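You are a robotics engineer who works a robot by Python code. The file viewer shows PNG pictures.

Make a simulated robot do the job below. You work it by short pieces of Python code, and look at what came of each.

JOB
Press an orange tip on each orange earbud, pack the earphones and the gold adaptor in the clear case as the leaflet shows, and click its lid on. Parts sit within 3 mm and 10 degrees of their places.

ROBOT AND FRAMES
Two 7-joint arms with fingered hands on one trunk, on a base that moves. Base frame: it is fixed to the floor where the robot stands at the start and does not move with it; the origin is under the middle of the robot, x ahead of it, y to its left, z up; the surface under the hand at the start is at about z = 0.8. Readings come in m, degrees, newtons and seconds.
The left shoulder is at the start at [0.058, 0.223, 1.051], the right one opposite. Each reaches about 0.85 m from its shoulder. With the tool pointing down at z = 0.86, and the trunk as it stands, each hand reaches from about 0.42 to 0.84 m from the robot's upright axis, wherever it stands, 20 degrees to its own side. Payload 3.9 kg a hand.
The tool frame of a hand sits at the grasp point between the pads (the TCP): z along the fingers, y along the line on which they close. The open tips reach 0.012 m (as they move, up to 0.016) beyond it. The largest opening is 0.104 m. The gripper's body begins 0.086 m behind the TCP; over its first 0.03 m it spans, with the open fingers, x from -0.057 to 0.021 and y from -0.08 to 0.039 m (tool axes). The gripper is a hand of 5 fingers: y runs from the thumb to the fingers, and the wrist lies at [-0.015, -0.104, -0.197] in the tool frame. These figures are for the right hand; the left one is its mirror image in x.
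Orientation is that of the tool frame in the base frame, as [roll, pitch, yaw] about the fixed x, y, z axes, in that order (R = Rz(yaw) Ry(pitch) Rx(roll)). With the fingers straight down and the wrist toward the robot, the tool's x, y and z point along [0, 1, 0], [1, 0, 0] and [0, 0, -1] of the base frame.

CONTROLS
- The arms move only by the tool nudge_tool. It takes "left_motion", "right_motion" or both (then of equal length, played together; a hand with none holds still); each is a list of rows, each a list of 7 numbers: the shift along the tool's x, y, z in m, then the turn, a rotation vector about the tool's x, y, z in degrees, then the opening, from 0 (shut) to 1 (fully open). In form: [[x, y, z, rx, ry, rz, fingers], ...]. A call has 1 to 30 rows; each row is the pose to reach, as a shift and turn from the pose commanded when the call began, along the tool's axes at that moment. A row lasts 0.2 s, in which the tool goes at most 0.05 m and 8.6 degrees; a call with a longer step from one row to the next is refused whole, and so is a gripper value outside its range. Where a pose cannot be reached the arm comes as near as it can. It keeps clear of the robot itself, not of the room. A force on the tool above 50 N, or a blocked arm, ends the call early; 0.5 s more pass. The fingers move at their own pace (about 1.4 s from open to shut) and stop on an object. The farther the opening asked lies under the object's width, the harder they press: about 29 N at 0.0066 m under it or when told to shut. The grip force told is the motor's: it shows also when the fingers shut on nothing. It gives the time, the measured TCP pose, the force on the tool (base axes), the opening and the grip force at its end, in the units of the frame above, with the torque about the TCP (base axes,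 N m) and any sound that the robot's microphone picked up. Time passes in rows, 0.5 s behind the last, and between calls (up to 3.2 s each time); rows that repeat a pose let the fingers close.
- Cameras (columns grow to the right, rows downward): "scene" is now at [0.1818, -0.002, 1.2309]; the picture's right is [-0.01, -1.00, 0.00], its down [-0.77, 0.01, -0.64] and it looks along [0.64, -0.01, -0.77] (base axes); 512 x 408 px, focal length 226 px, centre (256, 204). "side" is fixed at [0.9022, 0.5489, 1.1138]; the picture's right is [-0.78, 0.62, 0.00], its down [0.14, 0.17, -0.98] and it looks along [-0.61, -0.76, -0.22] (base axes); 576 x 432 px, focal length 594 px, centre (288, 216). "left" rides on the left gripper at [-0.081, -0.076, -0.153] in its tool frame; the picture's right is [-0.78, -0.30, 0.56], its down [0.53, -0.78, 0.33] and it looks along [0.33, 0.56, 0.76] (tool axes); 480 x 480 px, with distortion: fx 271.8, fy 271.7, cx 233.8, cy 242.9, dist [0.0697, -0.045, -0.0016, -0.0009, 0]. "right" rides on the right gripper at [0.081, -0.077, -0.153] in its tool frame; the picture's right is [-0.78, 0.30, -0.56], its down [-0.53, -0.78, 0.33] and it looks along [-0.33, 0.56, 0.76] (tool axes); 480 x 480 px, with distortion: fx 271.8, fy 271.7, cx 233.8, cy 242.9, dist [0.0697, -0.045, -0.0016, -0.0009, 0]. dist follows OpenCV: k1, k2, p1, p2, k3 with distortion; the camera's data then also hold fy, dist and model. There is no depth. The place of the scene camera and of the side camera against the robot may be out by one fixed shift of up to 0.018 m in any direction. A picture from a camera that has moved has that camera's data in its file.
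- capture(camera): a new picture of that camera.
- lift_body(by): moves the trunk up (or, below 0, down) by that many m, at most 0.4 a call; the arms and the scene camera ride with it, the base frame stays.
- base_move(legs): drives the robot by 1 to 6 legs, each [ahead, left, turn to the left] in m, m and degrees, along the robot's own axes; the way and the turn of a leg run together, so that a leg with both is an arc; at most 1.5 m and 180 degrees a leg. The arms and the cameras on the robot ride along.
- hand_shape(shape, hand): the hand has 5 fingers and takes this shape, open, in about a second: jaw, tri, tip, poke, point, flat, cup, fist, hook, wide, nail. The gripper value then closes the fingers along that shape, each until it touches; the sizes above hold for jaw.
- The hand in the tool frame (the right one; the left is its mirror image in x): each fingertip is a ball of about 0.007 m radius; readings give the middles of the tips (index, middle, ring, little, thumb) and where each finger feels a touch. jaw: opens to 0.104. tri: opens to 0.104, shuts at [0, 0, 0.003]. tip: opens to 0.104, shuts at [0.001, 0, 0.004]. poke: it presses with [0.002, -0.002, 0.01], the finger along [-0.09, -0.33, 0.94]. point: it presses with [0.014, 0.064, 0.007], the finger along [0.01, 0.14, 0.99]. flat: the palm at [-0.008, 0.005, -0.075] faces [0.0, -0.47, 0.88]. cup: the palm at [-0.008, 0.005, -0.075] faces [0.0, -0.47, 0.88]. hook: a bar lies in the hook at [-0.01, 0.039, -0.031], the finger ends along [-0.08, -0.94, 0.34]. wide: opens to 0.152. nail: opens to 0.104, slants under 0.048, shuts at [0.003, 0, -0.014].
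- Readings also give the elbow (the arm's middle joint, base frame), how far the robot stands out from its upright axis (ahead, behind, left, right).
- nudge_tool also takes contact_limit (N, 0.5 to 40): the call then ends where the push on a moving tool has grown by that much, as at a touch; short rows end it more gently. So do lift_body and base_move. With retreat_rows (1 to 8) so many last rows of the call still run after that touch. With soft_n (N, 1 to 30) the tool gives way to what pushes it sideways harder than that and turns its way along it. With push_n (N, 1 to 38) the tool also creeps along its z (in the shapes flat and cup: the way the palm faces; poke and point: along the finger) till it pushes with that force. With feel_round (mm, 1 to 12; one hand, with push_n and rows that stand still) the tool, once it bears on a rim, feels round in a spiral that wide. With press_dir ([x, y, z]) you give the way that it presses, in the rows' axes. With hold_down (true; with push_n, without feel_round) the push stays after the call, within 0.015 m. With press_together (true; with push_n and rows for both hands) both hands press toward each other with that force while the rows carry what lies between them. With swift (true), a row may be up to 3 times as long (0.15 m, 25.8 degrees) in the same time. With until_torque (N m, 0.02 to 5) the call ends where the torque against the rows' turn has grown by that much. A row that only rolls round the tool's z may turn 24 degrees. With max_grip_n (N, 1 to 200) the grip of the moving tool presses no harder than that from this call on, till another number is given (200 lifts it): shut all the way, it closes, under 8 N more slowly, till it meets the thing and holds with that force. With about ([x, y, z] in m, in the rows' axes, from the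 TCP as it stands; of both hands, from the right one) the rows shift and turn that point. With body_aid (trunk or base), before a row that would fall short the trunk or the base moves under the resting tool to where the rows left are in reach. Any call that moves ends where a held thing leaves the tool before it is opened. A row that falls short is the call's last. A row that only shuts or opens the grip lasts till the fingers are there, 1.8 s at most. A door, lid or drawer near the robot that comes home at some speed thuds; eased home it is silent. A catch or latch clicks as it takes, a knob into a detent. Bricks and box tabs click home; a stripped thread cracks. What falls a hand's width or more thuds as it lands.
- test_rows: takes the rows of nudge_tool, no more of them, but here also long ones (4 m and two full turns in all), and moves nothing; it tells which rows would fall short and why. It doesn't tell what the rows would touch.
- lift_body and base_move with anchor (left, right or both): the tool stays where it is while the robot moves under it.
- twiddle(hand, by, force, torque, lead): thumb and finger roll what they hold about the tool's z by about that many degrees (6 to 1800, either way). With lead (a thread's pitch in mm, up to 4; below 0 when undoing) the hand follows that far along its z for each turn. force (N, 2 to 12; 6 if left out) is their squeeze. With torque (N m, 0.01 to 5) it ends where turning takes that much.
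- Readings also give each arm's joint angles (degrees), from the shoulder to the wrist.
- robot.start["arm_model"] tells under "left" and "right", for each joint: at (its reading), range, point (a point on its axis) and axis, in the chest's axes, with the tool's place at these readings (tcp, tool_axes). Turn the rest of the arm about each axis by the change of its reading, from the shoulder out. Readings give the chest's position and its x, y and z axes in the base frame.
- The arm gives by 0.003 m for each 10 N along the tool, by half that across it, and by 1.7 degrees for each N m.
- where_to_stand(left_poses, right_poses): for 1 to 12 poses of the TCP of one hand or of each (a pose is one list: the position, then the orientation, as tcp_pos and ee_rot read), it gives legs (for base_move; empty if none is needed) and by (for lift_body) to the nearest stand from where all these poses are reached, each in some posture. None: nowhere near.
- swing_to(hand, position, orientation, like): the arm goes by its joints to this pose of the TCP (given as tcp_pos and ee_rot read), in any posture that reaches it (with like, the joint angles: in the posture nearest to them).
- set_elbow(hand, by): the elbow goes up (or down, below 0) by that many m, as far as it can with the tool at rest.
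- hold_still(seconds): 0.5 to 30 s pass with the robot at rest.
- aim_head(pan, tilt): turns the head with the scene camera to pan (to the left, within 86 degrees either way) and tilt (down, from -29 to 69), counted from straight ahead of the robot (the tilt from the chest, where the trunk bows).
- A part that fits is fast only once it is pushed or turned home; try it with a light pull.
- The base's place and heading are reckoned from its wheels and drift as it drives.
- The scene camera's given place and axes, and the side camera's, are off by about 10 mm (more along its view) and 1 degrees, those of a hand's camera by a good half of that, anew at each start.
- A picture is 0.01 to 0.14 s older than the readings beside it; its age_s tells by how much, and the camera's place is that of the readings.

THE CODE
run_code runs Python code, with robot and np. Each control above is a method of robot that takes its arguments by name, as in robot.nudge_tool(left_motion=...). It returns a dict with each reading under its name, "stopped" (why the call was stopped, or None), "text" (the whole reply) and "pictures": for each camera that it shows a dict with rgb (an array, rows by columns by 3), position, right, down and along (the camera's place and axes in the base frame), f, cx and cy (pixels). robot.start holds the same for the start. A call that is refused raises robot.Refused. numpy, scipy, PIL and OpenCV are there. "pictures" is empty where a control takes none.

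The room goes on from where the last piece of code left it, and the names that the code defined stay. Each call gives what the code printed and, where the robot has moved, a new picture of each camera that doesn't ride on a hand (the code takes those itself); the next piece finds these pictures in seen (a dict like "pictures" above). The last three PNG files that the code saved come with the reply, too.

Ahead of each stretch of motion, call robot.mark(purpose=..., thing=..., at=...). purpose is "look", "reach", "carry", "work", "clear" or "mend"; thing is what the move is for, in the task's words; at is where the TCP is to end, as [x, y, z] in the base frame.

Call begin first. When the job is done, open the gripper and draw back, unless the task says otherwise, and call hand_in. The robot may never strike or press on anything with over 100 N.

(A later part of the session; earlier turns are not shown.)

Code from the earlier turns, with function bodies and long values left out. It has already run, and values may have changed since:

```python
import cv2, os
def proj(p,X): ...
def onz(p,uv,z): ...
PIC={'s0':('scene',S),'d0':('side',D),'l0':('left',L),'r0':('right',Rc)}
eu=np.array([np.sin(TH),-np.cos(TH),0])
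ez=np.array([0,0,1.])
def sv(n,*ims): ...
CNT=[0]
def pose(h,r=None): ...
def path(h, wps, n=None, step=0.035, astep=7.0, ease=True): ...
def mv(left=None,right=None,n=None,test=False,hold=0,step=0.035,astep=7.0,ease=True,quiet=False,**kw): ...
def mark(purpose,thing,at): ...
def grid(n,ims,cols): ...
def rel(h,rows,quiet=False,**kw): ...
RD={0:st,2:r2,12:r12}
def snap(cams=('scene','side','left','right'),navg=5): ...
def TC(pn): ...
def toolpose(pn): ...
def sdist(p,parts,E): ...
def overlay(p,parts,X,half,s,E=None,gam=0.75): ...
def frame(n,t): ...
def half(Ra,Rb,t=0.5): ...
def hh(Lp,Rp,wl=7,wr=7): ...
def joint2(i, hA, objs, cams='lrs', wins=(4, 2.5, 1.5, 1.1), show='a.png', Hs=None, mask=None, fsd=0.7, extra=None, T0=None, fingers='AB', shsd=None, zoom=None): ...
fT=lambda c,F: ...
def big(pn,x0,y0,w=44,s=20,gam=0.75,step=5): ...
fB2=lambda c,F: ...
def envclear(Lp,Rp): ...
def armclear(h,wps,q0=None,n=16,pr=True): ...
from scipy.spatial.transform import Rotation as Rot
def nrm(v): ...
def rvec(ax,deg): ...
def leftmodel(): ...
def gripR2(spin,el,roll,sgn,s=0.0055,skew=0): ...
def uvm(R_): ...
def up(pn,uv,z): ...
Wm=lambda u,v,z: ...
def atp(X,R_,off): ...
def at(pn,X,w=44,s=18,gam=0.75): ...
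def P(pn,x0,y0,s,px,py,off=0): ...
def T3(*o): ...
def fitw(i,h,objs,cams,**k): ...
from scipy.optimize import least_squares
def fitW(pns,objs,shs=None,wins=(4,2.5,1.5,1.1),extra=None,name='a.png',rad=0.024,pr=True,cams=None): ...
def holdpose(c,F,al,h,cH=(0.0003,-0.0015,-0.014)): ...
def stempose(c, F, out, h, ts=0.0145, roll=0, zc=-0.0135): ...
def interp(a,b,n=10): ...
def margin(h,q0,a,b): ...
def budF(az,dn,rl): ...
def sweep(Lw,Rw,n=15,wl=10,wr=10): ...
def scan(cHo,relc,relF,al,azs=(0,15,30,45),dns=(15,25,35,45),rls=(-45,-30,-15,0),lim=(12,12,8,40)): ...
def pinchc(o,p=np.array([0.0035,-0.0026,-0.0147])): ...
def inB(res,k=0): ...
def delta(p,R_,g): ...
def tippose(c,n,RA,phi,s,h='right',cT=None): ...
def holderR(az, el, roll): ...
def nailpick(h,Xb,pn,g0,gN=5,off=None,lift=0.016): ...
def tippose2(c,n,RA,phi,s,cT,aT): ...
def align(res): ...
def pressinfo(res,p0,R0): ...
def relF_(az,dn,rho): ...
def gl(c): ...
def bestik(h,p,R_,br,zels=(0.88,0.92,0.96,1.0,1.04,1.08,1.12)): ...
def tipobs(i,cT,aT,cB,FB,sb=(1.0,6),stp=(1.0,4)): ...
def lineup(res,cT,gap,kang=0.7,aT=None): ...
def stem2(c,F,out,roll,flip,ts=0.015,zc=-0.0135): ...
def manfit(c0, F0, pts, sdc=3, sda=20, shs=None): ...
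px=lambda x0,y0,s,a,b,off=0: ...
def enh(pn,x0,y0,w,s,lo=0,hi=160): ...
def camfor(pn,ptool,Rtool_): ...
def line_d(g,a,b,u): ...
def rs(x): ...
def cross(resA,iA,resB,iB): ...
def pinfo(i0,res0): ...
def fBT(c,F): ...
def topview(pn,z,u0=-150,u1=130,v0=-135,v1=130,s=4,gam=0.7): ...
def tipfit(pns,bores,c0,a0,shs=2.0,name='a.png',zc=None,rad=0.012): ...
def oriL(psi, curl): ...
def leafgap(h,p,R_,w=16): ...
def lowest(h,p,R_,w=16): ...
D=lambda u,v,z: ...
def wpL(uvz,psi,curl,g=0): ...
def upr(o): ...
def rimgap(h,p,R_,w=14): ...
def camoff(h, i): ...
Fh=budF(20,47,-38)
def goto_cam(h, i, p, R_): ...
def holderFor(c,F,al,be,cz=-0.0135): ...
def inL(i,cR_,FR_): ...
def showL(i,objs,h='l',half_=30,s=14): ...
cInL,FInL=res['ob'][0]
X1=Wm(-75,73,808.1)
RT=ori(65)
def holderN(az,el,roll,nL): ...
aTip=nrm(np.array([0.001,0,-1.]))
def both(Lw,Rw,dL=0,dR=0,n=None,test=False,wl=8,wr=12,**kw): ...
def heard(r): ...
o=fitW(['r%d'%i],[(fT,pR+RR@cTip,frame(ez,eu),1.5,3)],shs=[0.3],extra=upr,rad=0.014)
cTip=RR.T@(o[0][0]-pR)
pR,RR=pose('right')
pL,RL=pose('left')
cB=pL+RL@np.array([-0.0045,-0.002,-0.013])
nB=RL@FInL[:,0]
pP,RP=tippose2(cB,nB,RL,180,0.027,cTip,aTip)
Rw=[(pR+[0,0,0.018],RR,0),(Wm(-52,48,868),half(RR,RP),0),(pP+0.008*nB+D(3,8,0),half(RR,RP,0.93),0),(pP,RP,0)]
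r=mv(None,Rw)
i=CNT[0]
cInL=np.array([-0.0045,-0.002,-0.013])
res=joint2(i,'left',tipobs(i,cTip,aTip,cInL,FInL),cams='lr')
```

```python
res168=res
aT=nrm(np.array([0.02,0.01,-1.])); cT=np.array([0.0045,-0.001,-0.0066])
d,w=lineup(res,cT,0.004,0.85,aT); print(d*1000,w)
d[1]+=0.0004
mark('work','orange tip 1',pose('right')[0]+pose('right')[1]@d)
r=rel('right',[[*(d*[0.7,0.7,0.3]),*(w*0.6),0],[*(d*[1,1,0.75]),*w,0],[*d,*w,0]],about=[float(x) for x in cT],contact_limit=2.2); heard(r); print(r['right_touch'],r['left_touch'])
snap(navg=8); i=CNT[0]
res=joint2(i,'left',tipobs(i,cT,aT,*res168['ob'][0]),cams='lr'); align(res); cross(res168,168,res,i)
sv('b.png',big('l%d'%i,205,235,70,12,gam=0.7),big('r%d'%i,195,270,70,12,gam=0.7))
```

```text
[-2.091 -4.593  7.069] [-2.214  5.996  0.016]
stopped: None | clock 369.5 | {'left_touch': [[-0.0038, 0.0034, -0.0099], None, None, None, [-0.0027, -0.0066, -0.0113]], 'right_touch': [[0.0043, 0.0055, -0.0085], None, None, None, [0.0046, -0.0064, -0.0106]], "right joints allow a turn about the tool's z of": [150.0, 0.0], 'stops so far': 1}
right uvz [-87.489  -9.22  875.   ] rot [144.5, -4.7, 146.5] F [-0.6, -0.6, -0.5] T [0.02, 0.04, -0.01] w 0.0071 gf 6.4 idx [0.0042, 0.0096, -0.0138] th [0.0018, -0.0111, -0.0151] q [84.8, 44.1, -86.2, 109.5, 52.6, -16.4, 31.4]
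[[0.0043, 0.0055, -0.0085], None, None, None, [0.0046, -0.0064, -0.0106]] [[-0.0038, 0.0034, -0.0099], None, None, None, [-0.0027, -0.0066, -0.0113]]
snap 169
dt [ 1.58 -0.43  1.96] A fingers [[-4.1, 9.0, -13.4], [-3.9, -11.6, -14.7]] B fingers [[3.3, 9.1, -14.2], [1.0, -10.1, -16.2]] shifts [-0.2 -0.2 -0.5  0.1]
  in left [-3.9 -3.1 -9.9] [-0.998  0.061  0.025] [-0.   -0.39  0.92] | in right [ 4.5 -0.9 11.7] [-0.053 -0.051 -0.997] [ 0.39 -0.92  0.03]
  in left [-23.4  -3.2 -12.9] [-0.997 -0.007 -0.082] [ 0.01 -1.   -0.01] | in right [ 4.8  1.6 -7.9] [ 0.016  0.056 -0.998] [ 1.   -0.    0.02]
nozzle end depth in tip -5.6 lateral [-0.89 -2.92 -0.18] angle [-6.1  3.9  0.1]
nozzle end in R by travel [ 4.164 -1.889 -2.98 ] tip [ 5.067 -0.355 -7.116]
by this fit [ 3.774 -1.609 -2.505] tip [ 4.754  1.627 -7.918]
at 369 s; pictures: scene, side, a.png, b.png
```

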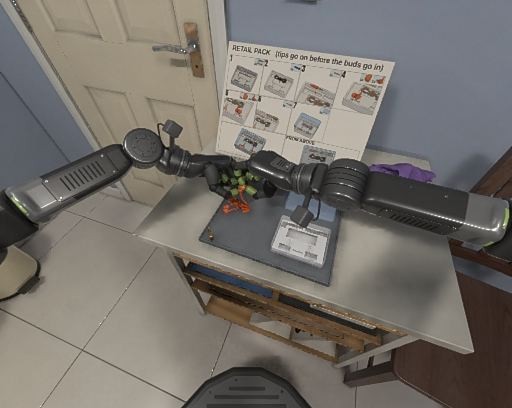

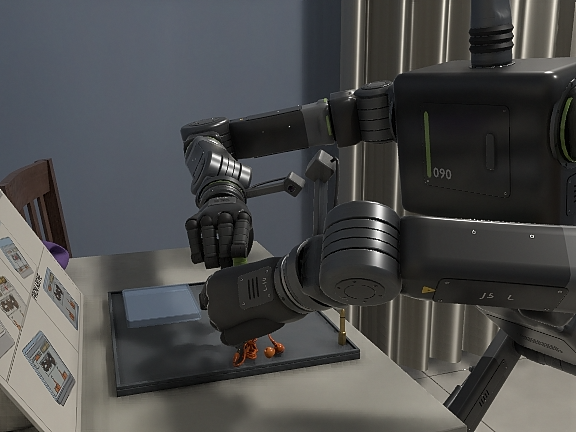

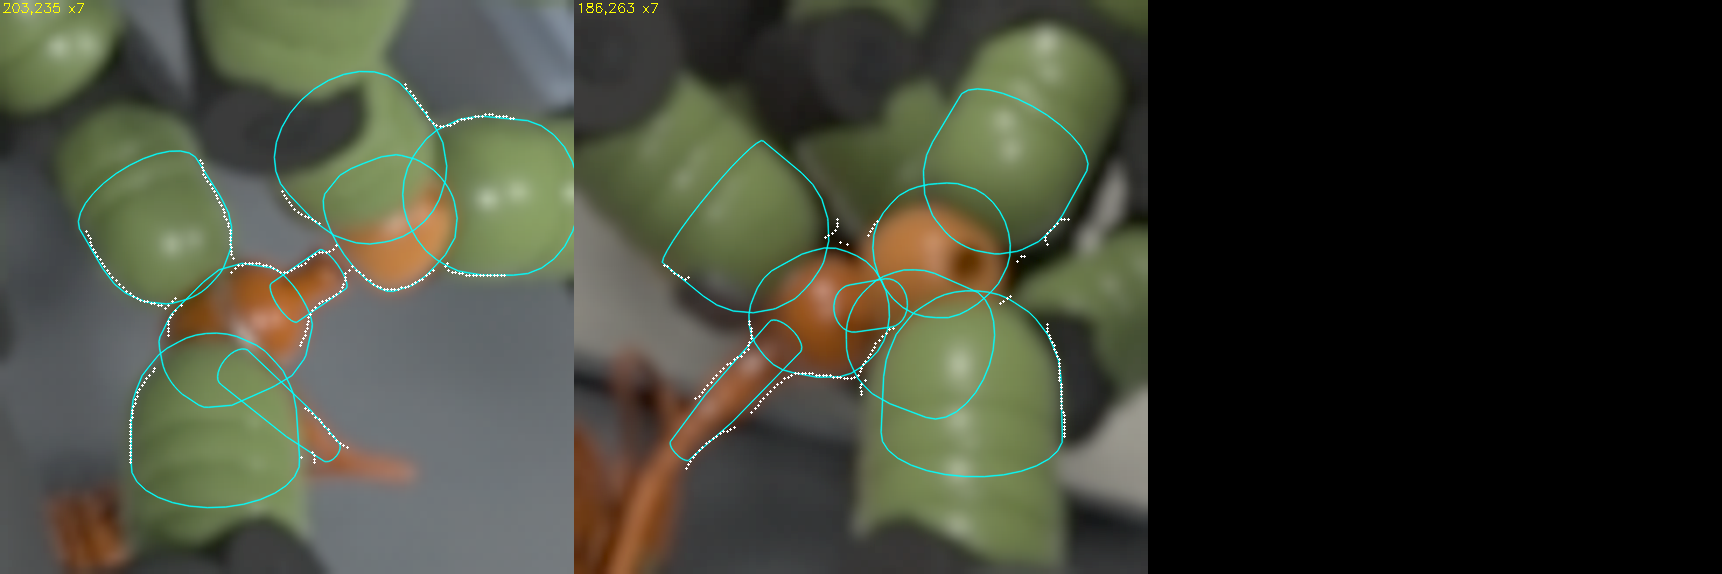

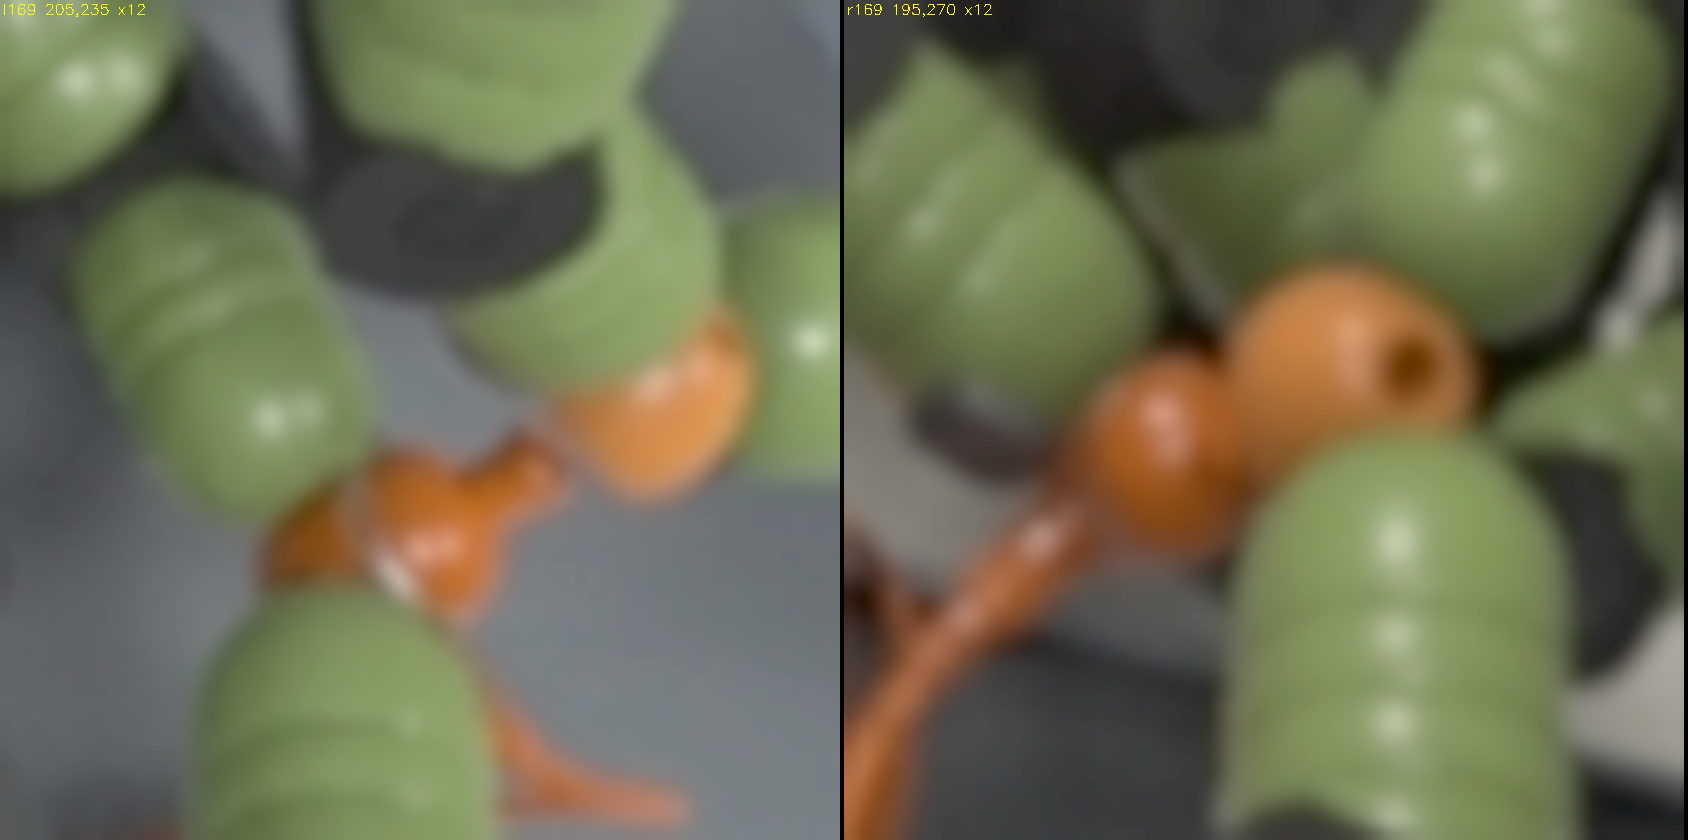

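```python
def refit(i,res,cT,aT,sb=(1.0,6),stp=(0.3,2),wins=(2.0,1.4,1.1),**k):
    ob=[[fB2,*res['ob'][0],*sb],[fT,res['t']+res['R']@cT,res['R']@frame(aT,np.array([1.,0,0])),*stp]]
    r2=joint2(i,'left',ob,cams='lr',wins=wins,**k); align(r2); return r2
g=TC('r169'); print('bore',onz(g,px(195,270,12,1408,365,844),-0.0148)*1000)
res169=refit(169,res,np.array([0.0044,-0.0012,-0.0066]),aT); cross(res168,168,res169,169)
```

```text
bore [  3.694  -0.872 -14.8  ]
dt [1.21 0.25 2.12] A fingers [[-4.0, 8.6, -13.4], [-4.1, -11.7, -14.8]] B fingers [[4.5, 9.7, -13.9], [1.6, -10.8, -15.2]] shifts [ 0.   0.4 -0.   0.2]
  in left [-3.2 -2.8 -8.4] [-0.996  0.079  0.049] [ 0.02 -0.38  0.93] | in right [ 4.8 -2.2 12.8] [-0.07  -0.074 -0.995] [ 0.37 -0.93  0.04]
  in left [-22.3  -2.4 -10.4] [-0.998  0.009 -0.059] [-0.01 -1.   -0.01] | in right [ 4.6 -0.7 -6.4] [ 0.     0.033 -0.999] [1. 0. 0.]
nozzle end depth in tip -5.1 lateral [-0.81 -2.41 -0.08] angle [-6.1  4.   0.1]
nozzle end in R by travel [ 4.164 -1.889 -2.98 ] tip [ 5.067 -0.355 -7.116]
by this fit [ 3.834 -3.236 -1.367] tip [ 4.646 -0.656 -6.386]
at 369 s; pictures: a.png
```

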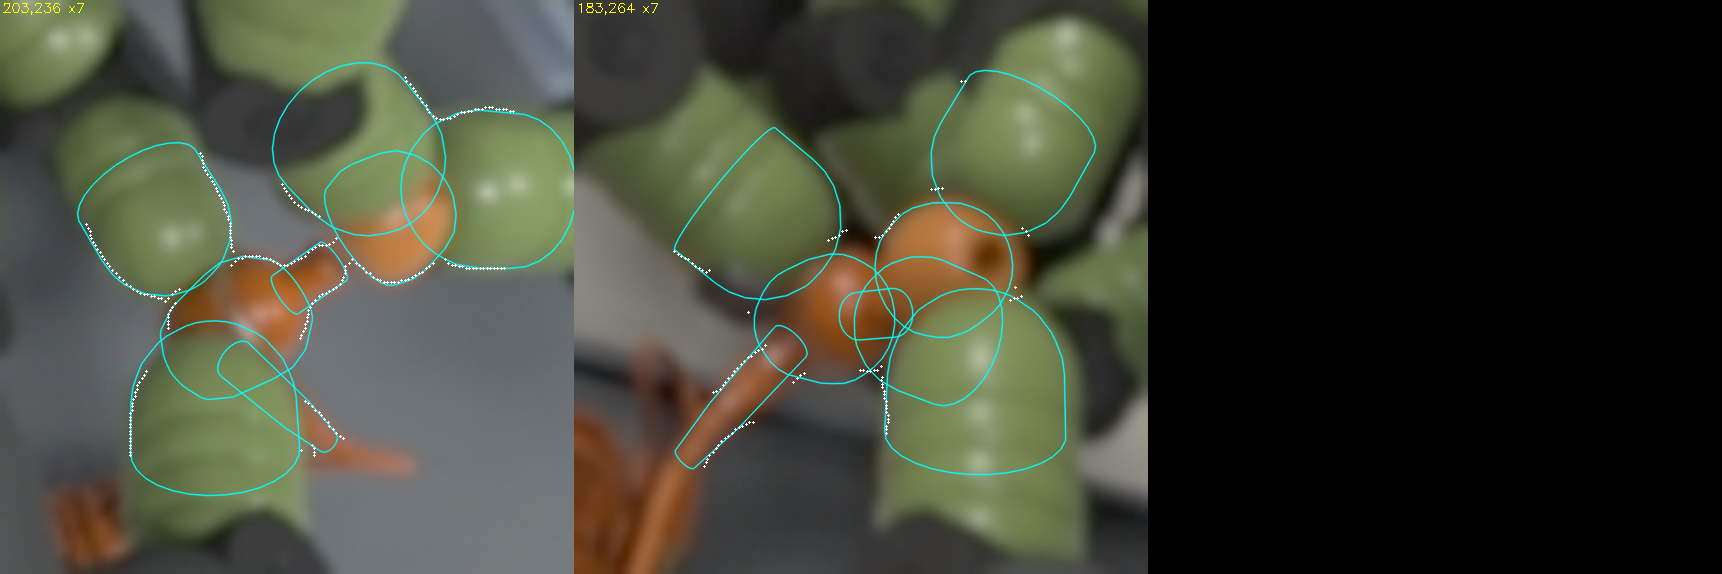

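```python
def ticks(pn,x0,y0,w,s,gam=0.7):
    im_=cv2.resize(PIC[pn][1]['rgb'][y0:y0+w,x0:x0+w],None,fx=s,fy=s,interpolation=cv2.INTER_CUBIC).astype(float)
    im_=(np.clip(im_/235,0,1)**gam*255).astype(np.uint8); cv2.putText(im_,'%s %d,%d x%d'%(pn,x0,y0,s),(2,14),0,0.5,(255,255,0),1); return im_
sv('a.png',ticks('l169',222,252,50,19),ticks('r169',200,282,50,19))
sv('b.png',ticks('l168',226,248,52,18),ticks('r168',198,284,52,18))
```

```text
at 369 s; pictures: a.png, b.png
```

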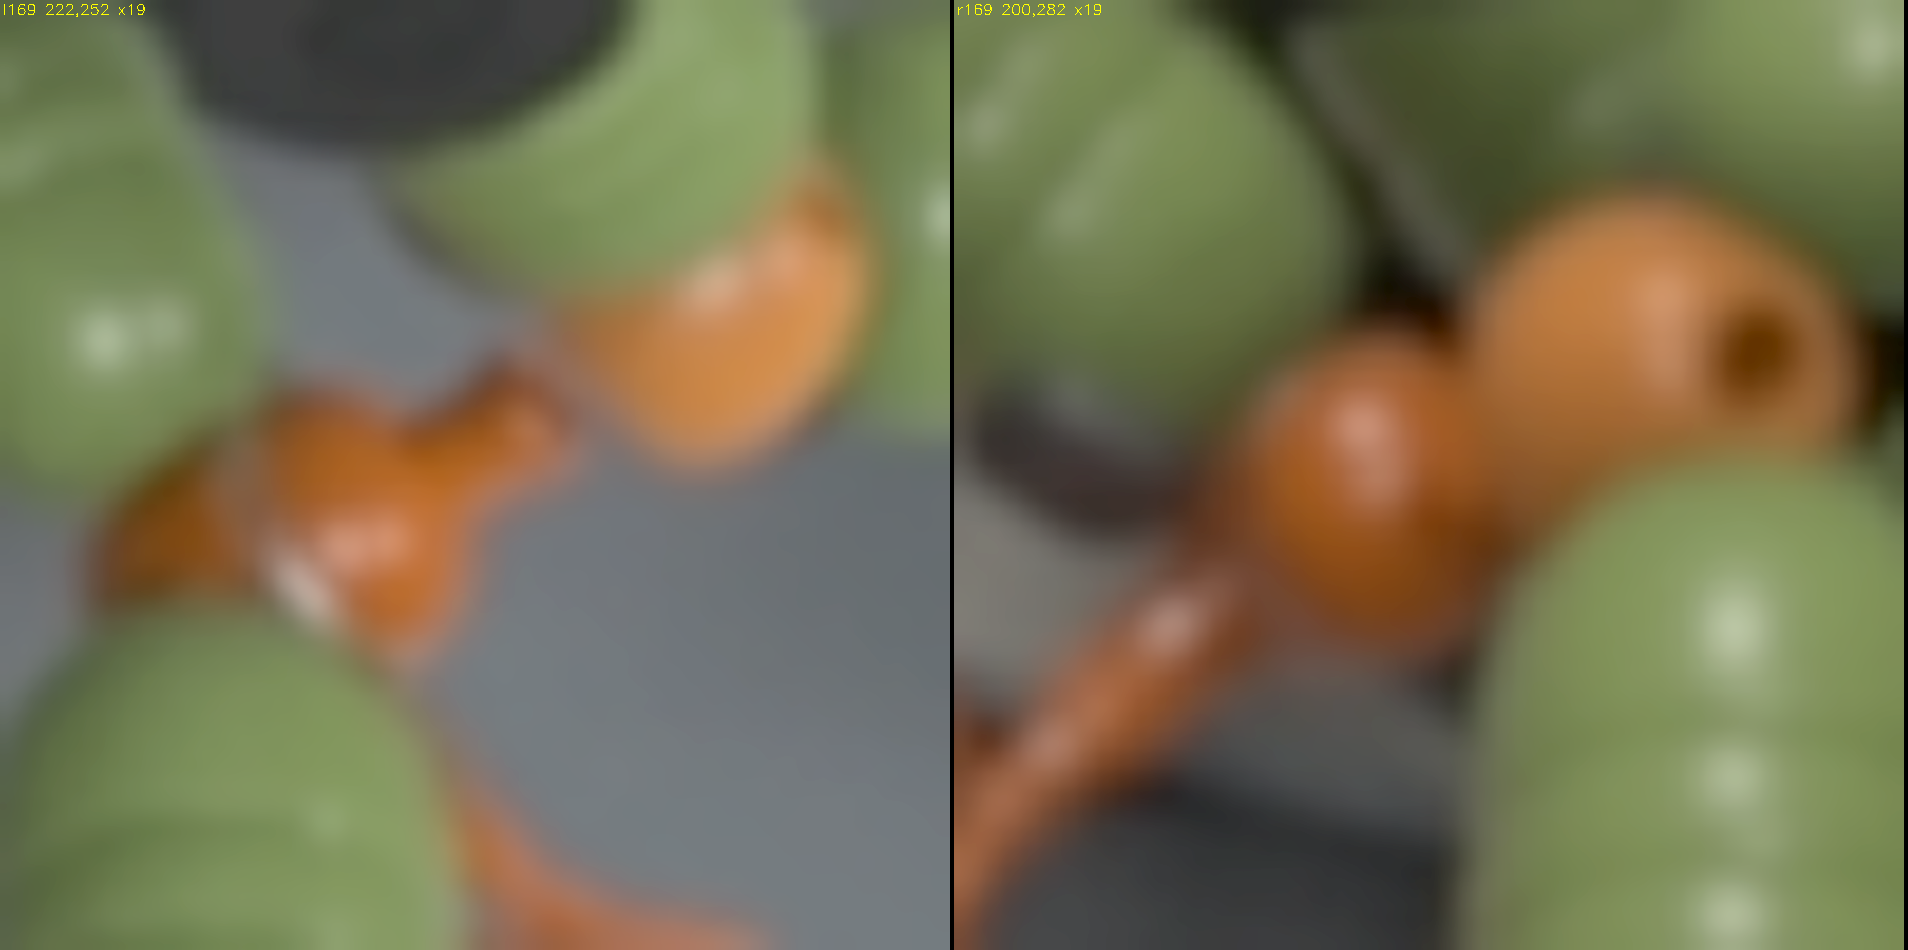

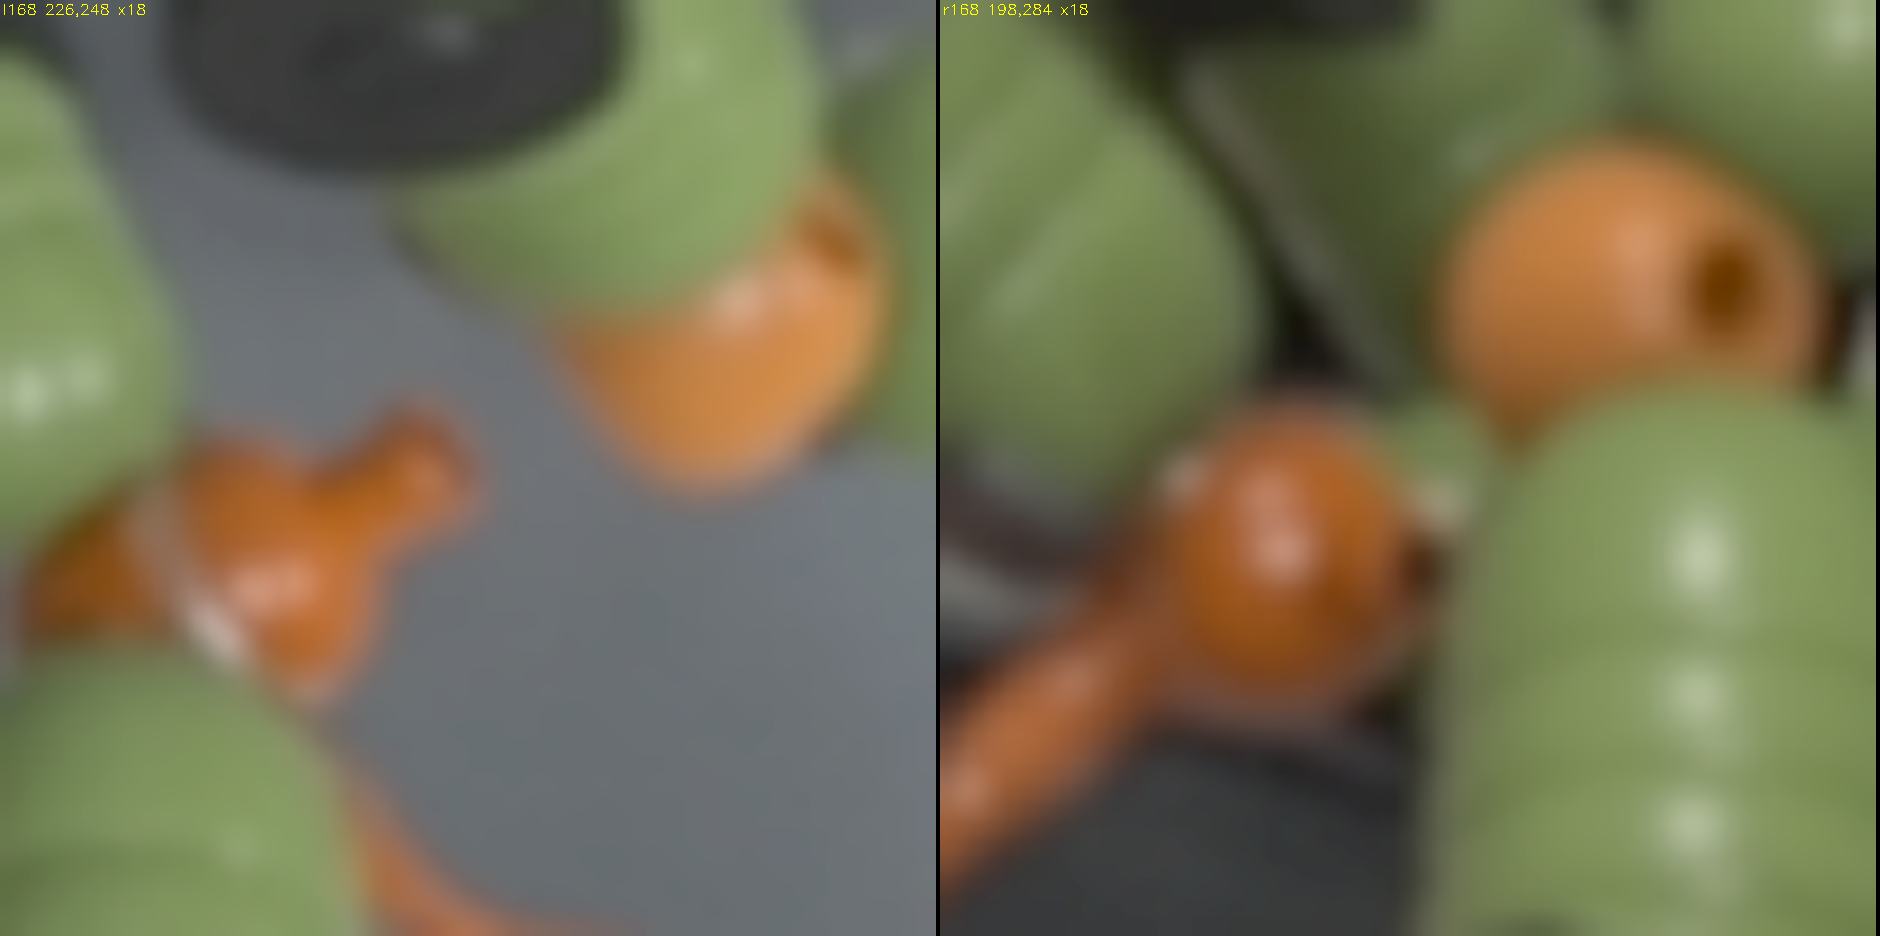

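```python
def pts_(x0,y0,s,off,L): return np.array([px(x0,y0,s,a,b,off) for a,b in L])
OBS={}
OBS[169]=dict(
 lb=pts_(222,252,19,0,[(320,388),(275,402),(385,410),(470,560),(455,625),(420,665),(450,400),(500,355),(565,395),(580,445),(540,480),(490,510),(88,575),(105,515)]),
 lt=pts_(222,252,19,0,[(560,345),(610,405),(660,460),(705,475),(770,450),(830,380),(868,290),(860,220)]), lo=px(222,252,19,820,210),
 rb=pts_(200,282,19,954,[(1400,325),(1340,338),(1280,385),(1200,480),(1400,660),(1320,650),(1460,625),(1100,635),(1020,715),(1250,665),(1130,765)]),
 rt=pts_(200,282,19,954,[(1470,330),(1510,255),(1570,205),(1640,192),(1720,212),(1800,265),(1850,330),(1858,390)]), ro=px(200,282,19,1752,355,954))
OBS[168]=dict(
 lb=pts_(226,248,18,0,[(235,432),(190,445),(295,460),(385,590),(370,660),(330,705),(365,440),(410,402),(470,435),(485,485),(450,530),(405,552),(15,610),(35,550)]),
 lt=pts_(226,248,18,0,[(550,350),(600,420),(655,480),(705,495),(780,470),(850,390),(888,290),(875,220)]), lo=px(226,248,18,838,240),
 rb=pts_(198,284,18,940,[(1300,398),(1245,410),(1180,470),(1110,560),(1270,735),(1200,725),(1350,700),(1410,650),(1020,640),(945,715),(1140,720),(1020,820)]),
 rt=pts_(198,284,18,940,[(1440,310),(1470,220),(1540,160),(1620,140),(1700,160),(1780,215),(1820,290),(1815,370)]), ro=px(198,284,18,1725,288,940))
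def relLR(i):
    pL,RL=toolpose('l%d'%i); pR,RR=toolpose('r%d'%i); return RL.T@(pR-pL),RL.T@RR
def handfit(ids,cB,FB,cT,aT,sdB=(1.5,8),sdT=(0.6,4),dt0=(1.5,0,1.3),name='a.png'):
    FT=frame(aT,np.array([1.,0,0])); n=len(ids)
    def un(x,k):
        t,R_=relLR(ids[k]); t=t+(x[12:15]+x[17+3*k:20+3*k])/1000
        c=cB+x[:3]/1000; F=Rot.from_rotvec(np.radians(x[3:6])).as_matrix()@FB
        ct=cT+x[6:9]/1000; Ft=Rot.from_rotvec(np.radians(x[9:12])).as_matrix()@FT
        return (c,F),(t+R_@ct,R_@Ft),(R_.T@(c-t),R_.T@F),(ct,Ft)
    def rs(x):
        r_=[x[:3]/sdB[0],x[3:6]/sdB[1],x[6:9]/sdT[0],x[9:12]/sdT[1],(x[12:15]-dt0)/1.0,(x[15:17]-0.3)/0.4,x[17:]/0.6]
        for k,i in enumerate(ids):
            bl,tl,br,tr=un(x,k); o=OBS[i]; gl,gr=TC('l%d'%i),TC('r%d'%i)
            r_+=[(sdist(gl,fB2(*bl),o['lb'])-x[15]+0.3)/0.6,(sdist(gl,fT(*tl),o['lt'])-x[15])/0.6,(sdist(gr,fB2(*br),o['rb'])-x[16]+0.3)/0.8,(sdist(gr,fT(*tr),o['rt'])-x[16])/0.6]
            if o.get('lo') is not None: r_.append((proj(gl,tl[0]+0.0084*tl[1][:,0])[0]-o['lo'])/0.6)
            if o.get('ro') is not None: r_.append((proj(gr,tr[0]+0.0084*tr[1][:,0])[0]-o['ro'])/0.4)
        return np.concatenate(r_)
    z=least_squares(rs,np.r_[np.zeros(12),dt0,0.3,0.3,np.zeros(3*n)],loss='soft_l1'); x=z.x; ims=[]
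    print('cost %.1f'%z.cost,'dt',x[12:15].round(1),x[17:].round(1),'bias',x[15:17].round(2))
    for k,i in enumerate(ids):
        bl,tl,br,tr=un(x,k); o=OBS[i]; e=br[0]+0.0142*br[1][:,0]; a=tr[1][:,0]; kk=(e-tr[0])@a
        print(i,'bud L',(bl[0]*1000).round(1),bl[1][:,0].round(2),'| R: n',br[1][:,0].round(3),'nozzle',(e*1000).round(1),'tip',(tr[0]*1000).round(1),a.round(3),'depth %.1f'%(kk*1000),'lat',((e-tr[0]-kk*a)*1000).round(1))
        ims+=[overlay(TC('l%d'%i),list(fB2(*bl))+list(fT(*tl)),bl[0]+0.010*bl[1][:,0],28,8,np.r_[o['lb'],o['lt']]),overlay(TC('r%d'%i),list(fB2(*br))+list(fT(*tr)),br[0]+0.008*br[1][:,0],28,8,np.r_[o['rb'],o['rt']])]
    grid(name,ims,4); return bl,br,tr
bl,br,tr=handfit([168,169],np.array([-0.004,-0.002,-0.0105]),res168['ob'][0][1],cTip,aTip)
```

```text
cost 25.4 dt [ 1.7 -0.9  1.3] [ 0.3 -0.8 -0.1 -0.2  0.3  0.1] bias [-0.03  0.3 ]
168 bud L [-4.2 -2.4 -9. ] [-1.   -0.02 -0.01] | R: n [-0.076 -0.057 -0.995] nozzle [ 1.4 -6.5  4.4] tip [ 4.1 -1.1 -6.9] [-0.002 -0.003 -1.   ] depth -11.2 lat [-2.7 -5.4  0. ]
169 bud L [-4.2 -2.4 -9. ] [-1.   -0.02 -0.01] | R: n [ 0.028 -0.017 -0.999] nozzle [ 3.9 -2.7 -2.7] tip [ 4.1 -1.1 -6.9] [-0.002 -0.003 -1.   ] depth -4.2 lat [-0.2 -1.5  0. ]
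at 369 s; pictures: a.png
```

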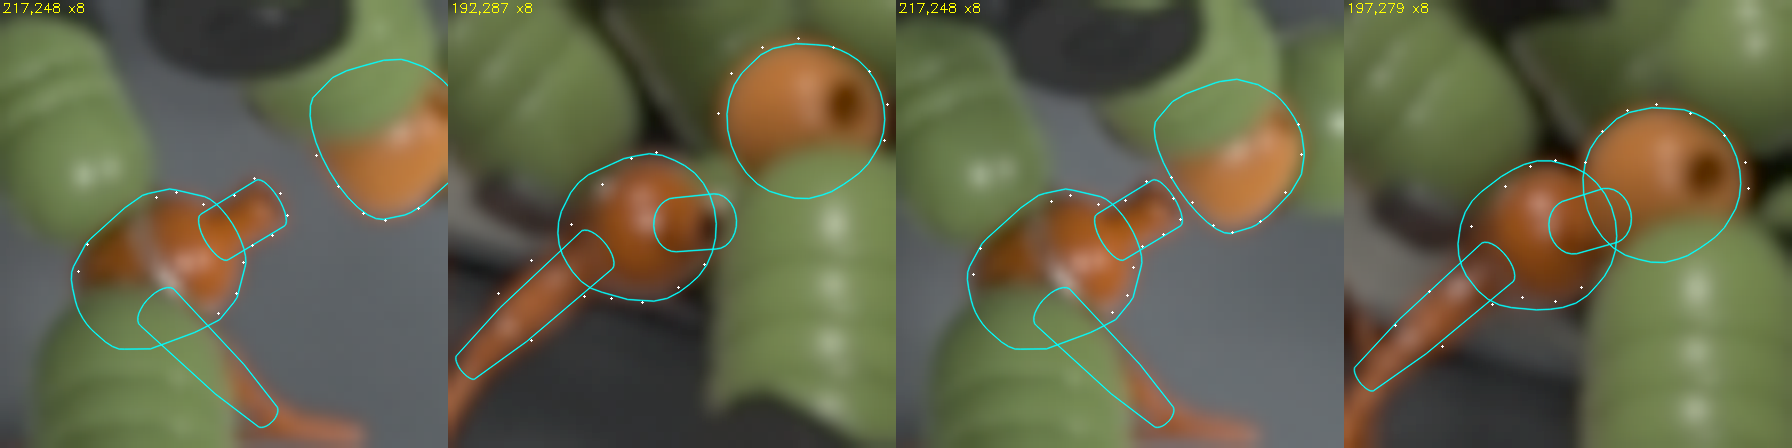

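```python
for k in sorted(RD):
    r_=RD[k]; t_=r_.get('left_touch')
    if t_ and t_[0] and t_[4] and (100<k<138 or k>161): print(k,r_['clock'],r_['left_grip_width'],r_['left_grasp_force'],t_[0],t_[4],r_['left_fingertips'][0],r_['left_fingertips'][4])
sv('a.png',*[ticks('l%d'%k,212,252,50,9) for k in (129,131,134,136)])
sv('b.png',*[ticks('l%d'%k,212,252,50,9) for k in (163,165,167,169)])
```

```text
101 215.0 0.006 9.0 [-0.0042, 0.0038, -0.0142] [-0.0037, -0.0071, -0.015] [-0.0042, 0.0095, -0.0144] [-0.0037, -0.0124, -0.015]
102 220.1 0.0054 9.3 [-0.0039, 0.0051, -0.0145] [-0.004, -0.0056, -0.0147] [-0.0038, 0.0093, -0.0129] [-0.0033, -0.0113, -0.0165]
103 229.3 0.0051 9.2 [-0.0042, 0.0033, -0.0139] [-0.0049, -0.0068, -0.0148] [-0.0044, 0.0076, -0.013] [-0.0039, -0.0122, -0.0151]
104 231.6 0.0051 9.2 [-0.0042, 0.0039, -0.0139] [-0.004, -0.0078, -0.0143] [-0.0044, 0.0076, -0.013] [-0.0039, -0.0122, -0.0151]
105 234.3 0.0051 9.1 [-0.0046, 0.0041, -0.014] [-0.0043, -0.0068, -0.0151] [-0.0044, 0.0076, -0.013] [-0.0039, -0.0122, -0.0151]
106 236.8 0.0051 9.1 [-0.0036, 0.0045, -0.0142] [-0.0036, -0.0064, -0.0151] [-0.0044, 0.0076, -0.013] [-0.0039, -0.0122, -0.0151]
107 237.1 0.0051 14.3 [-0.0039, 0.0037, -0.0138] [-0.0042, -0.0075, -0.0149] [-0.0039, 0.0078, -0.0135] [-0.004, -0.0117, -0.0149]
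108 238.2 0.0052 14.1 [-0.0042, 0.0037, -0.0141] [-0.0043, -0.0059, -0.0153] [-0.0039, 0.0078, -0.0135] [-0.0043, -0.0101, -0.0159]
109 239.9 0.0052 14.1 [-0.004, 0.0041, -0.0144] [-0.0046, -0.0057, -0.015] [-0.0039, 0.0078, -0.0135] [-0.0043, -0.0101, -0.0159]
110 240.9 0.0039 14.3 [-0.0038, 0.0047, -0.0123] [-0.0018, -0.0053, -0.0152] [-0.0034, 0.0094, -0.0124] [-0.0025, -0.0109, -0.0154]
111 242.0 0.0036 14.4 [-0.003, 0.0054, -0.0134] [-0.0011, -0.006, -0.0146] [-0.0034, 0.0094, -0.0124] [-0.0025, -0.0109, -0.0154]
112 244.0 0.0016 14.2 [-0.0058, 0.0029, -0.0127] [-0.004, -0.0048, -0.0163] [-0.0061, 0.0071, -0.0136] [-0.0021, -0.0087, -0.0161]
113 245.1 0.0023 14.2 [-0.0047, 0.003, -0.0135] [-0.0053, -0.005, -0.0159] [-0.0058, 0.0057, -0.0144] [-0.004, -0.009, -0.0156]
114 246.2 0.0023 14.4 [-0.0043, 0.003, -0.014] [-0.0052, -0.0051, -0.0171] [-0.0058, 0.0057, -0.0144] [-0.004, -0.009, -0.0156]
115 247.7 0.002 6.7 [-0.0046, 0.0033, -0.0145] [-0.0037, -0.0034, -0.0157] [-0.006, 0.0064, -0.0156] [-0.0063, -0.0094, -0.0161]
116 248.5 0.0008 6.2 [-0.0018, 0.0035, -0.0141] [-0.0013, -0.0034, -0.0156] [-0.0039, 0.0068, -0.0147] [-0.0039, -0.009, -0.0147]
117 251.5 0.0 6.7 [-0.0018, 0.0033, -0.0137] [-0.001, -0.0037, -0.0139] [-0.0043, 0.006, -0.0128] [-0.0039, -0.009, -0.0147]
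118 254.3 0.0 6.0 [-0.0026, 0.0037, -0.0144] [-0.0012, -0.0037, -0.0155] [-0.0043, 0.006, -0.0128] [-0.0043, -0.0091, -0.0151]
119 257.5 0.0 6.2 [-0.0019, 0.0036, -0.0144] [-0.0016, -0.0038, -0.015] [-0.0043, 0.006, -0.0128] [-0.0043, -0.0091, -0.0151]
120 257.5 0.0 6.2 [-0.0019, 0.0036, -0.0144] [-0.0016, -0.0038, -0.015] [-0.0043, 0.006, -0.0128] [-0.0043, -0.0091, -0.0151]
121 259.1 0.0 6.7 [-0.002, 0.0028, -0.0143] [-0.001, -0.0043, -0.015] [-0.0043, 0.006, -0.0128] [-0.0043, -0.0091, -0.0151]
122 261.3 0.0001 5.8 [-0.002, 0.0017, -0.0145] [-0.0017, -0.0044, -0.0138] [-0.0037, 0.006, -0.0149] [-0.0041, -0.0087, -0.016]
125 266.4 0.0079 8.4 [-0.0038, 0.0044, -0.015] [-0.0032, -0.0062, -0.0137] [-0.0036, 0.0101, -0.0136] [-0.0035, -0.0117, -0.016]
126 269.3 0.0069 7.5 [-0.0029, 0.0052, -0.015] [-0.0038, -0.0061, -0.0139] [-0.0036, 0.0101, -0.0136] [-0.0031, -0.0117, -0.015]
127 272.2 0.0069 8.1 [-0.0033, 0.0048, -0.0151] [-0.0041, -0.0057, -0.0142] [-0.0036, 0.0101, -0.0136] [-0.0042, -0.0124, -0.0154]
128 274.3 0.0069 7.9 [-0.0041, 0.0046, -0.0147] [-0.0019, -0.0056, -0.014] [-0.0036, 0.0101, -0.0136] [-0.003, -0.0123, -0.0151]
129 277.3 0.0069 7.9 [-0.0044, 0.005, -0.0145] [-0.0032, -0.0061, -0.0133] [-0.0036, 0.0101, -0.0136] [-0.003, -0.0123, -0.0151]
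130 280.4 0.0064 15.2 [-0.0031, 0.0052, -0.0145] [-0.0031, -0.0058, -0.0148] [-0.004, 0.0098, -0.0139] [-0.0017, -0.0113, -0.0156]
131 281.3 0.0064 14.5 [-0.0041, 0.0067, -0.0153] [-0.0044, -0.0055, -0.0147] [-0.004, 0.0098, -0.0139] [-0.0042, -0.0112, -0.0167]
132 283.0 0.0063 14.4 [-0.0037, 0.0062, -0.0147] [-0.0035, -0.0058, -0.0143] [-0.004, 0.0098, -0.0139] [-0.003, -0.0109, -0.0167]
133 284.1 0.0065 14.8 [-0.0041, 0.0053, -0.0149] [-0.0044, -0.0052, -0.0152] [-0.004, 0.0098, -0.0139] [-0.003, -0.0109, -0.0167]
134 285.5 0.0058 15.0 [-0.003, 0.0062, -0.0137] [-0.003, -0.0057, -0.0152] [-0.004, 0.0098, -0.0139] [-0.003, -0.0109, -0.0167]
135 287.9 0.0053 15.4 [-0.0028, 0.0048, -0.0135] [-0.0032, -0.0069, -0.0136] [-0.0043, 0.0086, -0.015] [-0.0021, -0.0112, -0.015]
136 289.7 0.0066 14.9 [-0.0044, 0.0049, -0.015] [-0.0042, -0.0055, -0.014] [-0.0043, 0.0086, -0.015] [-0.0043, -0.0114, -0.0143]
137 291.9 0.0066 7.2 [-0.0038, 0.0044, -0.0139] [-0.0042, -0.0055, -0.014] [-0.0041, 0.0092, -0.0142] [-0.0039, -0.0112, -0.0151]
162 354.9 0.0062 8.5 [-0.0037, 0.0048, -0.0135] [-0.0018, -0.0076, -0.0129] [-0.0041, 0.0089, -0.0138] [-0.0019, -0.0122, -0.0144]
163 356.6 0.0061 7.4 [-0.0039, 0.0039, -0.0117] [-0.0017, -0.0068, -0.0129] [-0.0041, 0.0089, -0.0138] [-0.0019, -0.0122, -0.0144]
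164 359.9 0.0059 8.2 [-0.0042, 0.0043, -0.0119] [-0.0034, -0.007, -0.013] [-0.0041, 0.0089, -0.0138] [-0.0034, -0.0111, -0.015]
165 363.1 0.0059 7.9 [-0.004, 0.0048, -0.0114] [-0.0026, -0.0074, -0.0135] [-0.0041, 0.0089, -0.0138] [-0.0034, -0.0111, -0.015]
166 364.6 0.006 8.2 [-0.0036, 0.0054, -0.0121] [-0.0023, -0.0073, -0.0128] [-0.0041, 0.0089, -0.0138] [-0.0034, -0.0111, -0.015]
167 366.4 0.006 8.5 [-0.0041, 0.0053, -0.0114] [-0.0029, -0.0072, -0.0131] [-0.0041, 0.0089, -0.0138] [-0.0034, -0.0111, -0.015]
168 368.4 0.0051 8.0 [-0.0041, 0.0042, -0.0104] [-0.0027, -0.007, -0.0119] [-0.0041, 0.0089, -0.0138] [-0.0034, -0.0111, -0.015]
169 369.5 0.0051 8.2 [-0.0038, 0.0034, -0.0099] [-0.0027, -0.0066, -0.0113] [-0.0041, 0.0089, -0.0138] [-0.0034, -0.0111, -0.015]
at 369 s; pictures: a.png, b.png
```

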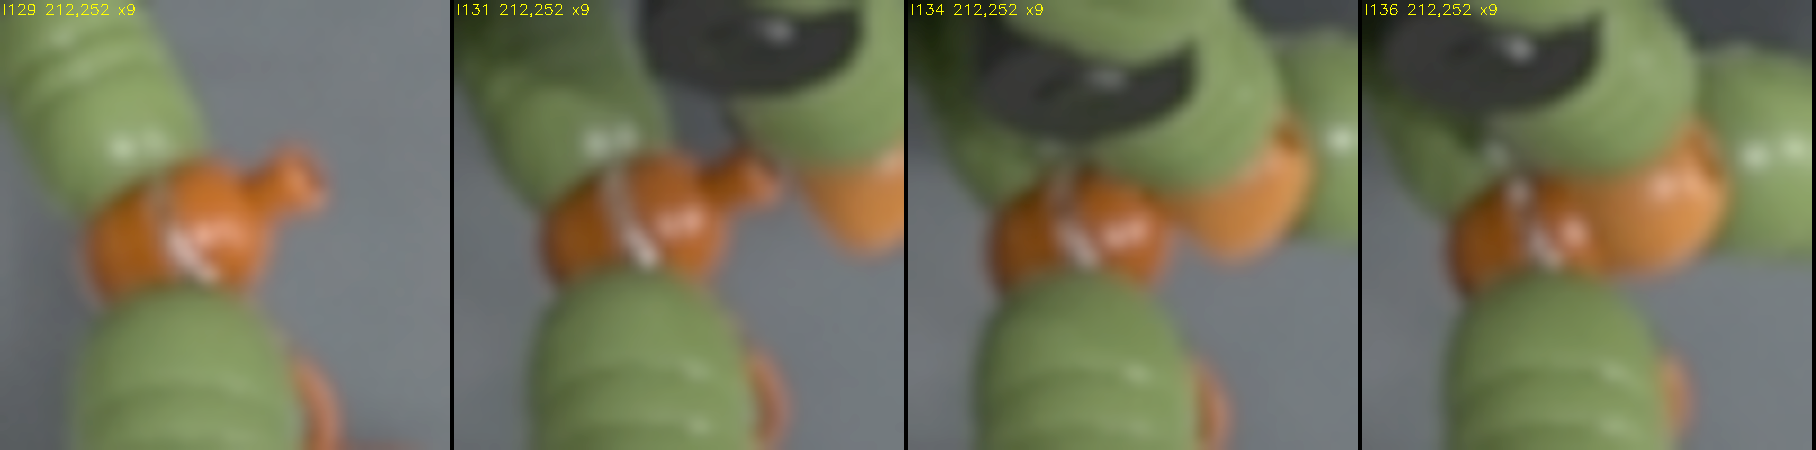

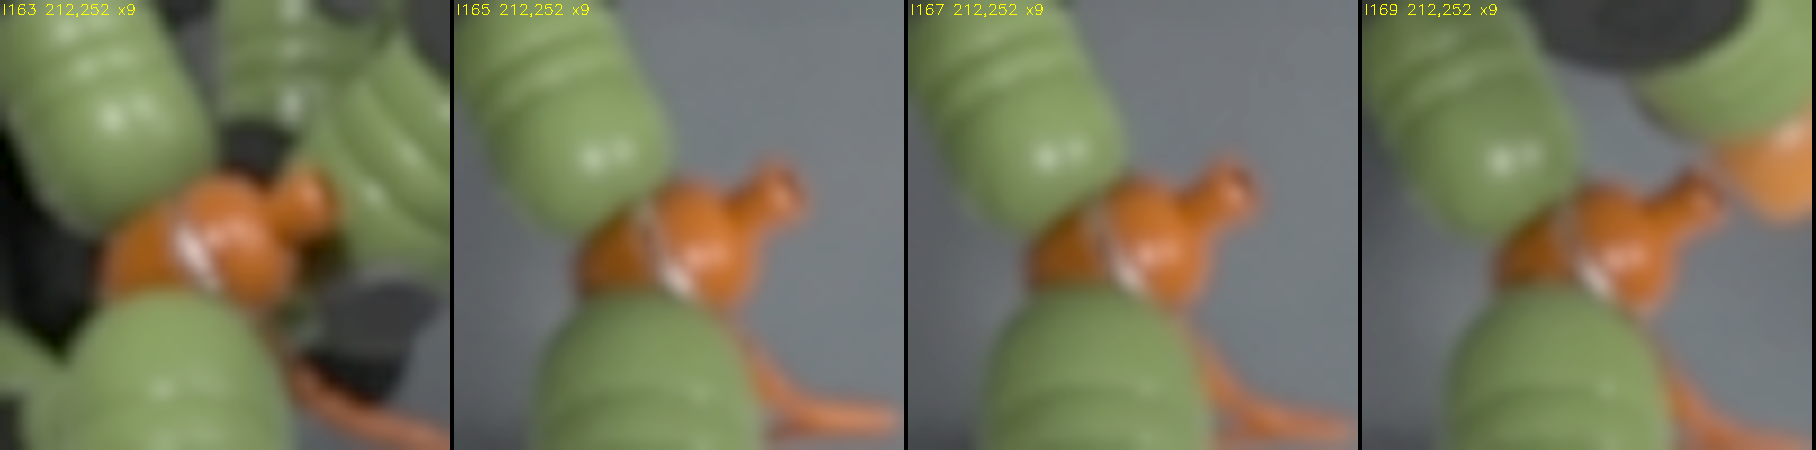

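```python
cInL,FInL=bl; print(cInL*1000,FInL.T.round(2))
pR,RR=pose('right'); pL,RL=pose('left')
# hand-over pose again, for the earbud as it now sits in the left pinch
Fho=rvec(Fh[:,0],-12)@Fh; cH=Wm(-92,-25,868)
RL2=Fho@FInL.T; pL2=cH-RL2@cInL
pT=X1-RT@np.array([0.0042,-0.0013,-0.0068])
Rw=[(pR-0.018*RR[:,2],RR,0),(Wm(-55,45,872),half(RR,RT),0),(pT+[0,0,0.03],RT,0),(pT+[0,0,0.006],RT,0)]
Lw=[(pL2,RL2,0)]
armclear('left',Lw); armclear('right',Rw); both(Lw,Rw,dL=4,test=True,wl=5,wr=6)
for out in (-6,-15):
  for ts in (0.014,0.015):
    S_=stem2(cH,Fho,out,0,0,ts=ts,zc=-0.0105)
    print(out,ts,hh((pL2,RL2),S_,5,0)[:1],hh((pL2+0.005*RL2[:,2],RL2),S_,7,0)[:2],envclear((pL2,RL2),S_))
```

```text
[-4.171 -2.356 -8.956] [[-1.   -0.02 -0.01]
 [ 0.   -0.49  0.87]
 [-0.02  0.87  0.49]]
left forearm-table min 38 (row 15) end 38 | margin min 39 end 39 | elbow z end 0.857 [ 48.  41. -51. 105. 110. -14. -29.]
right forearm-table min 131 (row 0) end 154 | margin min 32 end 42 | elbow z end 1.066 [ 103.   26. -104.   82.   86.  -42.   16.]
14 hands [24, 30, 29, 25, 17, 15, 18, 22, 31, 40, 43, 49, 48, 51] Lindex-Rindex
env [27, 27, 27, 27, 30, 35, 40, 44, 42, 37, 30, 24, 17, 6]
every row is in reach
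-6 0.014 [(np.float64(5.3), 'Ltnail-Rindex')] [(np.float64(0.7), 'Ltnail-Rindex'), (np.float64(0.8), 'Ltnail-Rinail')] 2
-6 0.015 [(np.float64(6.1), 'Ltnail-Rindex')] [(np.float64(1.4), 'Ltnail-Rinail'), (np.float64(1.4), 'Ltnail-Rindex')] 2
-15 0.014 [(np.float64(4.8), 'Ltnail-Rindex')] [(np.float64(0.3), 'Ltnail-Rindex'), (np.float64(0.8), 'Ltnail-Rinail')] 10
-15 0.015 [(np.float64(5.6), 'Ltnail-Rindex')] [(np.float64(0.9), 'Ltnail-Rindex'), (np.float64(1.6), 'Ltnail-Rinail')] 10
at 369 s; pictures: scene, side
```

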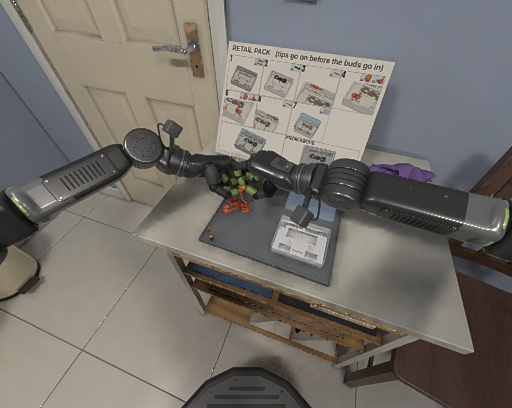

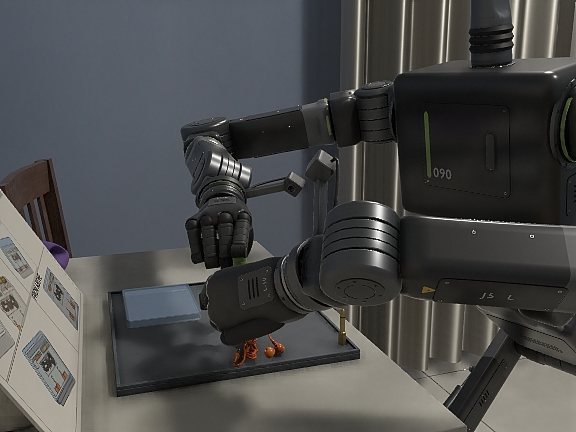

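```python
cB=pL+RL@cInL; FB=RL@FInL; print(uvm(FB))
qT=armclear('right',Rw,pr=False)[2][-1][0]
for flip in (0,1):
  for roll in range(-180,180,20):
    for out in (-20,0):
        S_=stem2(cB,FB,out,roll,flip,ts=0.015,zc=-0.0105)
        if S_[1][2,2]>0.1: continue
        e=envclear((pL,RL),S_)
        if e<5: continue
        g=hh((pL+0.005*RL[:,2],RL),S_,8,0)[0]
        if g[0]<-1.5: continue
        m=margin('right',qT,(pT,RT),S_)
        print(flip,roll,out,'gap',float(g[0]),g[1],'env',int(e),'margin %d %d table %d'%m[:3],'turn %d'%np.degrees(np.linalg.norm(Rot.from_matrix(RT.T@S_[1]).as_rotvec())),m[3].round())
```

```text
[[ 0.59 -0.1   0.8 ]
 [ 0.56 -0.67 -0.49]
 [ 0.58  0.74 -0.34]]
0 40 -20 gap -0.4 Ltnail-Rthumb env 5 margin 43 46 table 156 turn 100 [ 102.   30. -100.   86.  117.  -55.   91.]
0 60 0 gap -1.0 Ltnail-Rtnail env 8 margin 25 25 table 152 turn 111 [102.  34. -99. 108.  73. -53. 147.]
at 369 s; pictures: none, as the robot has not moved
```

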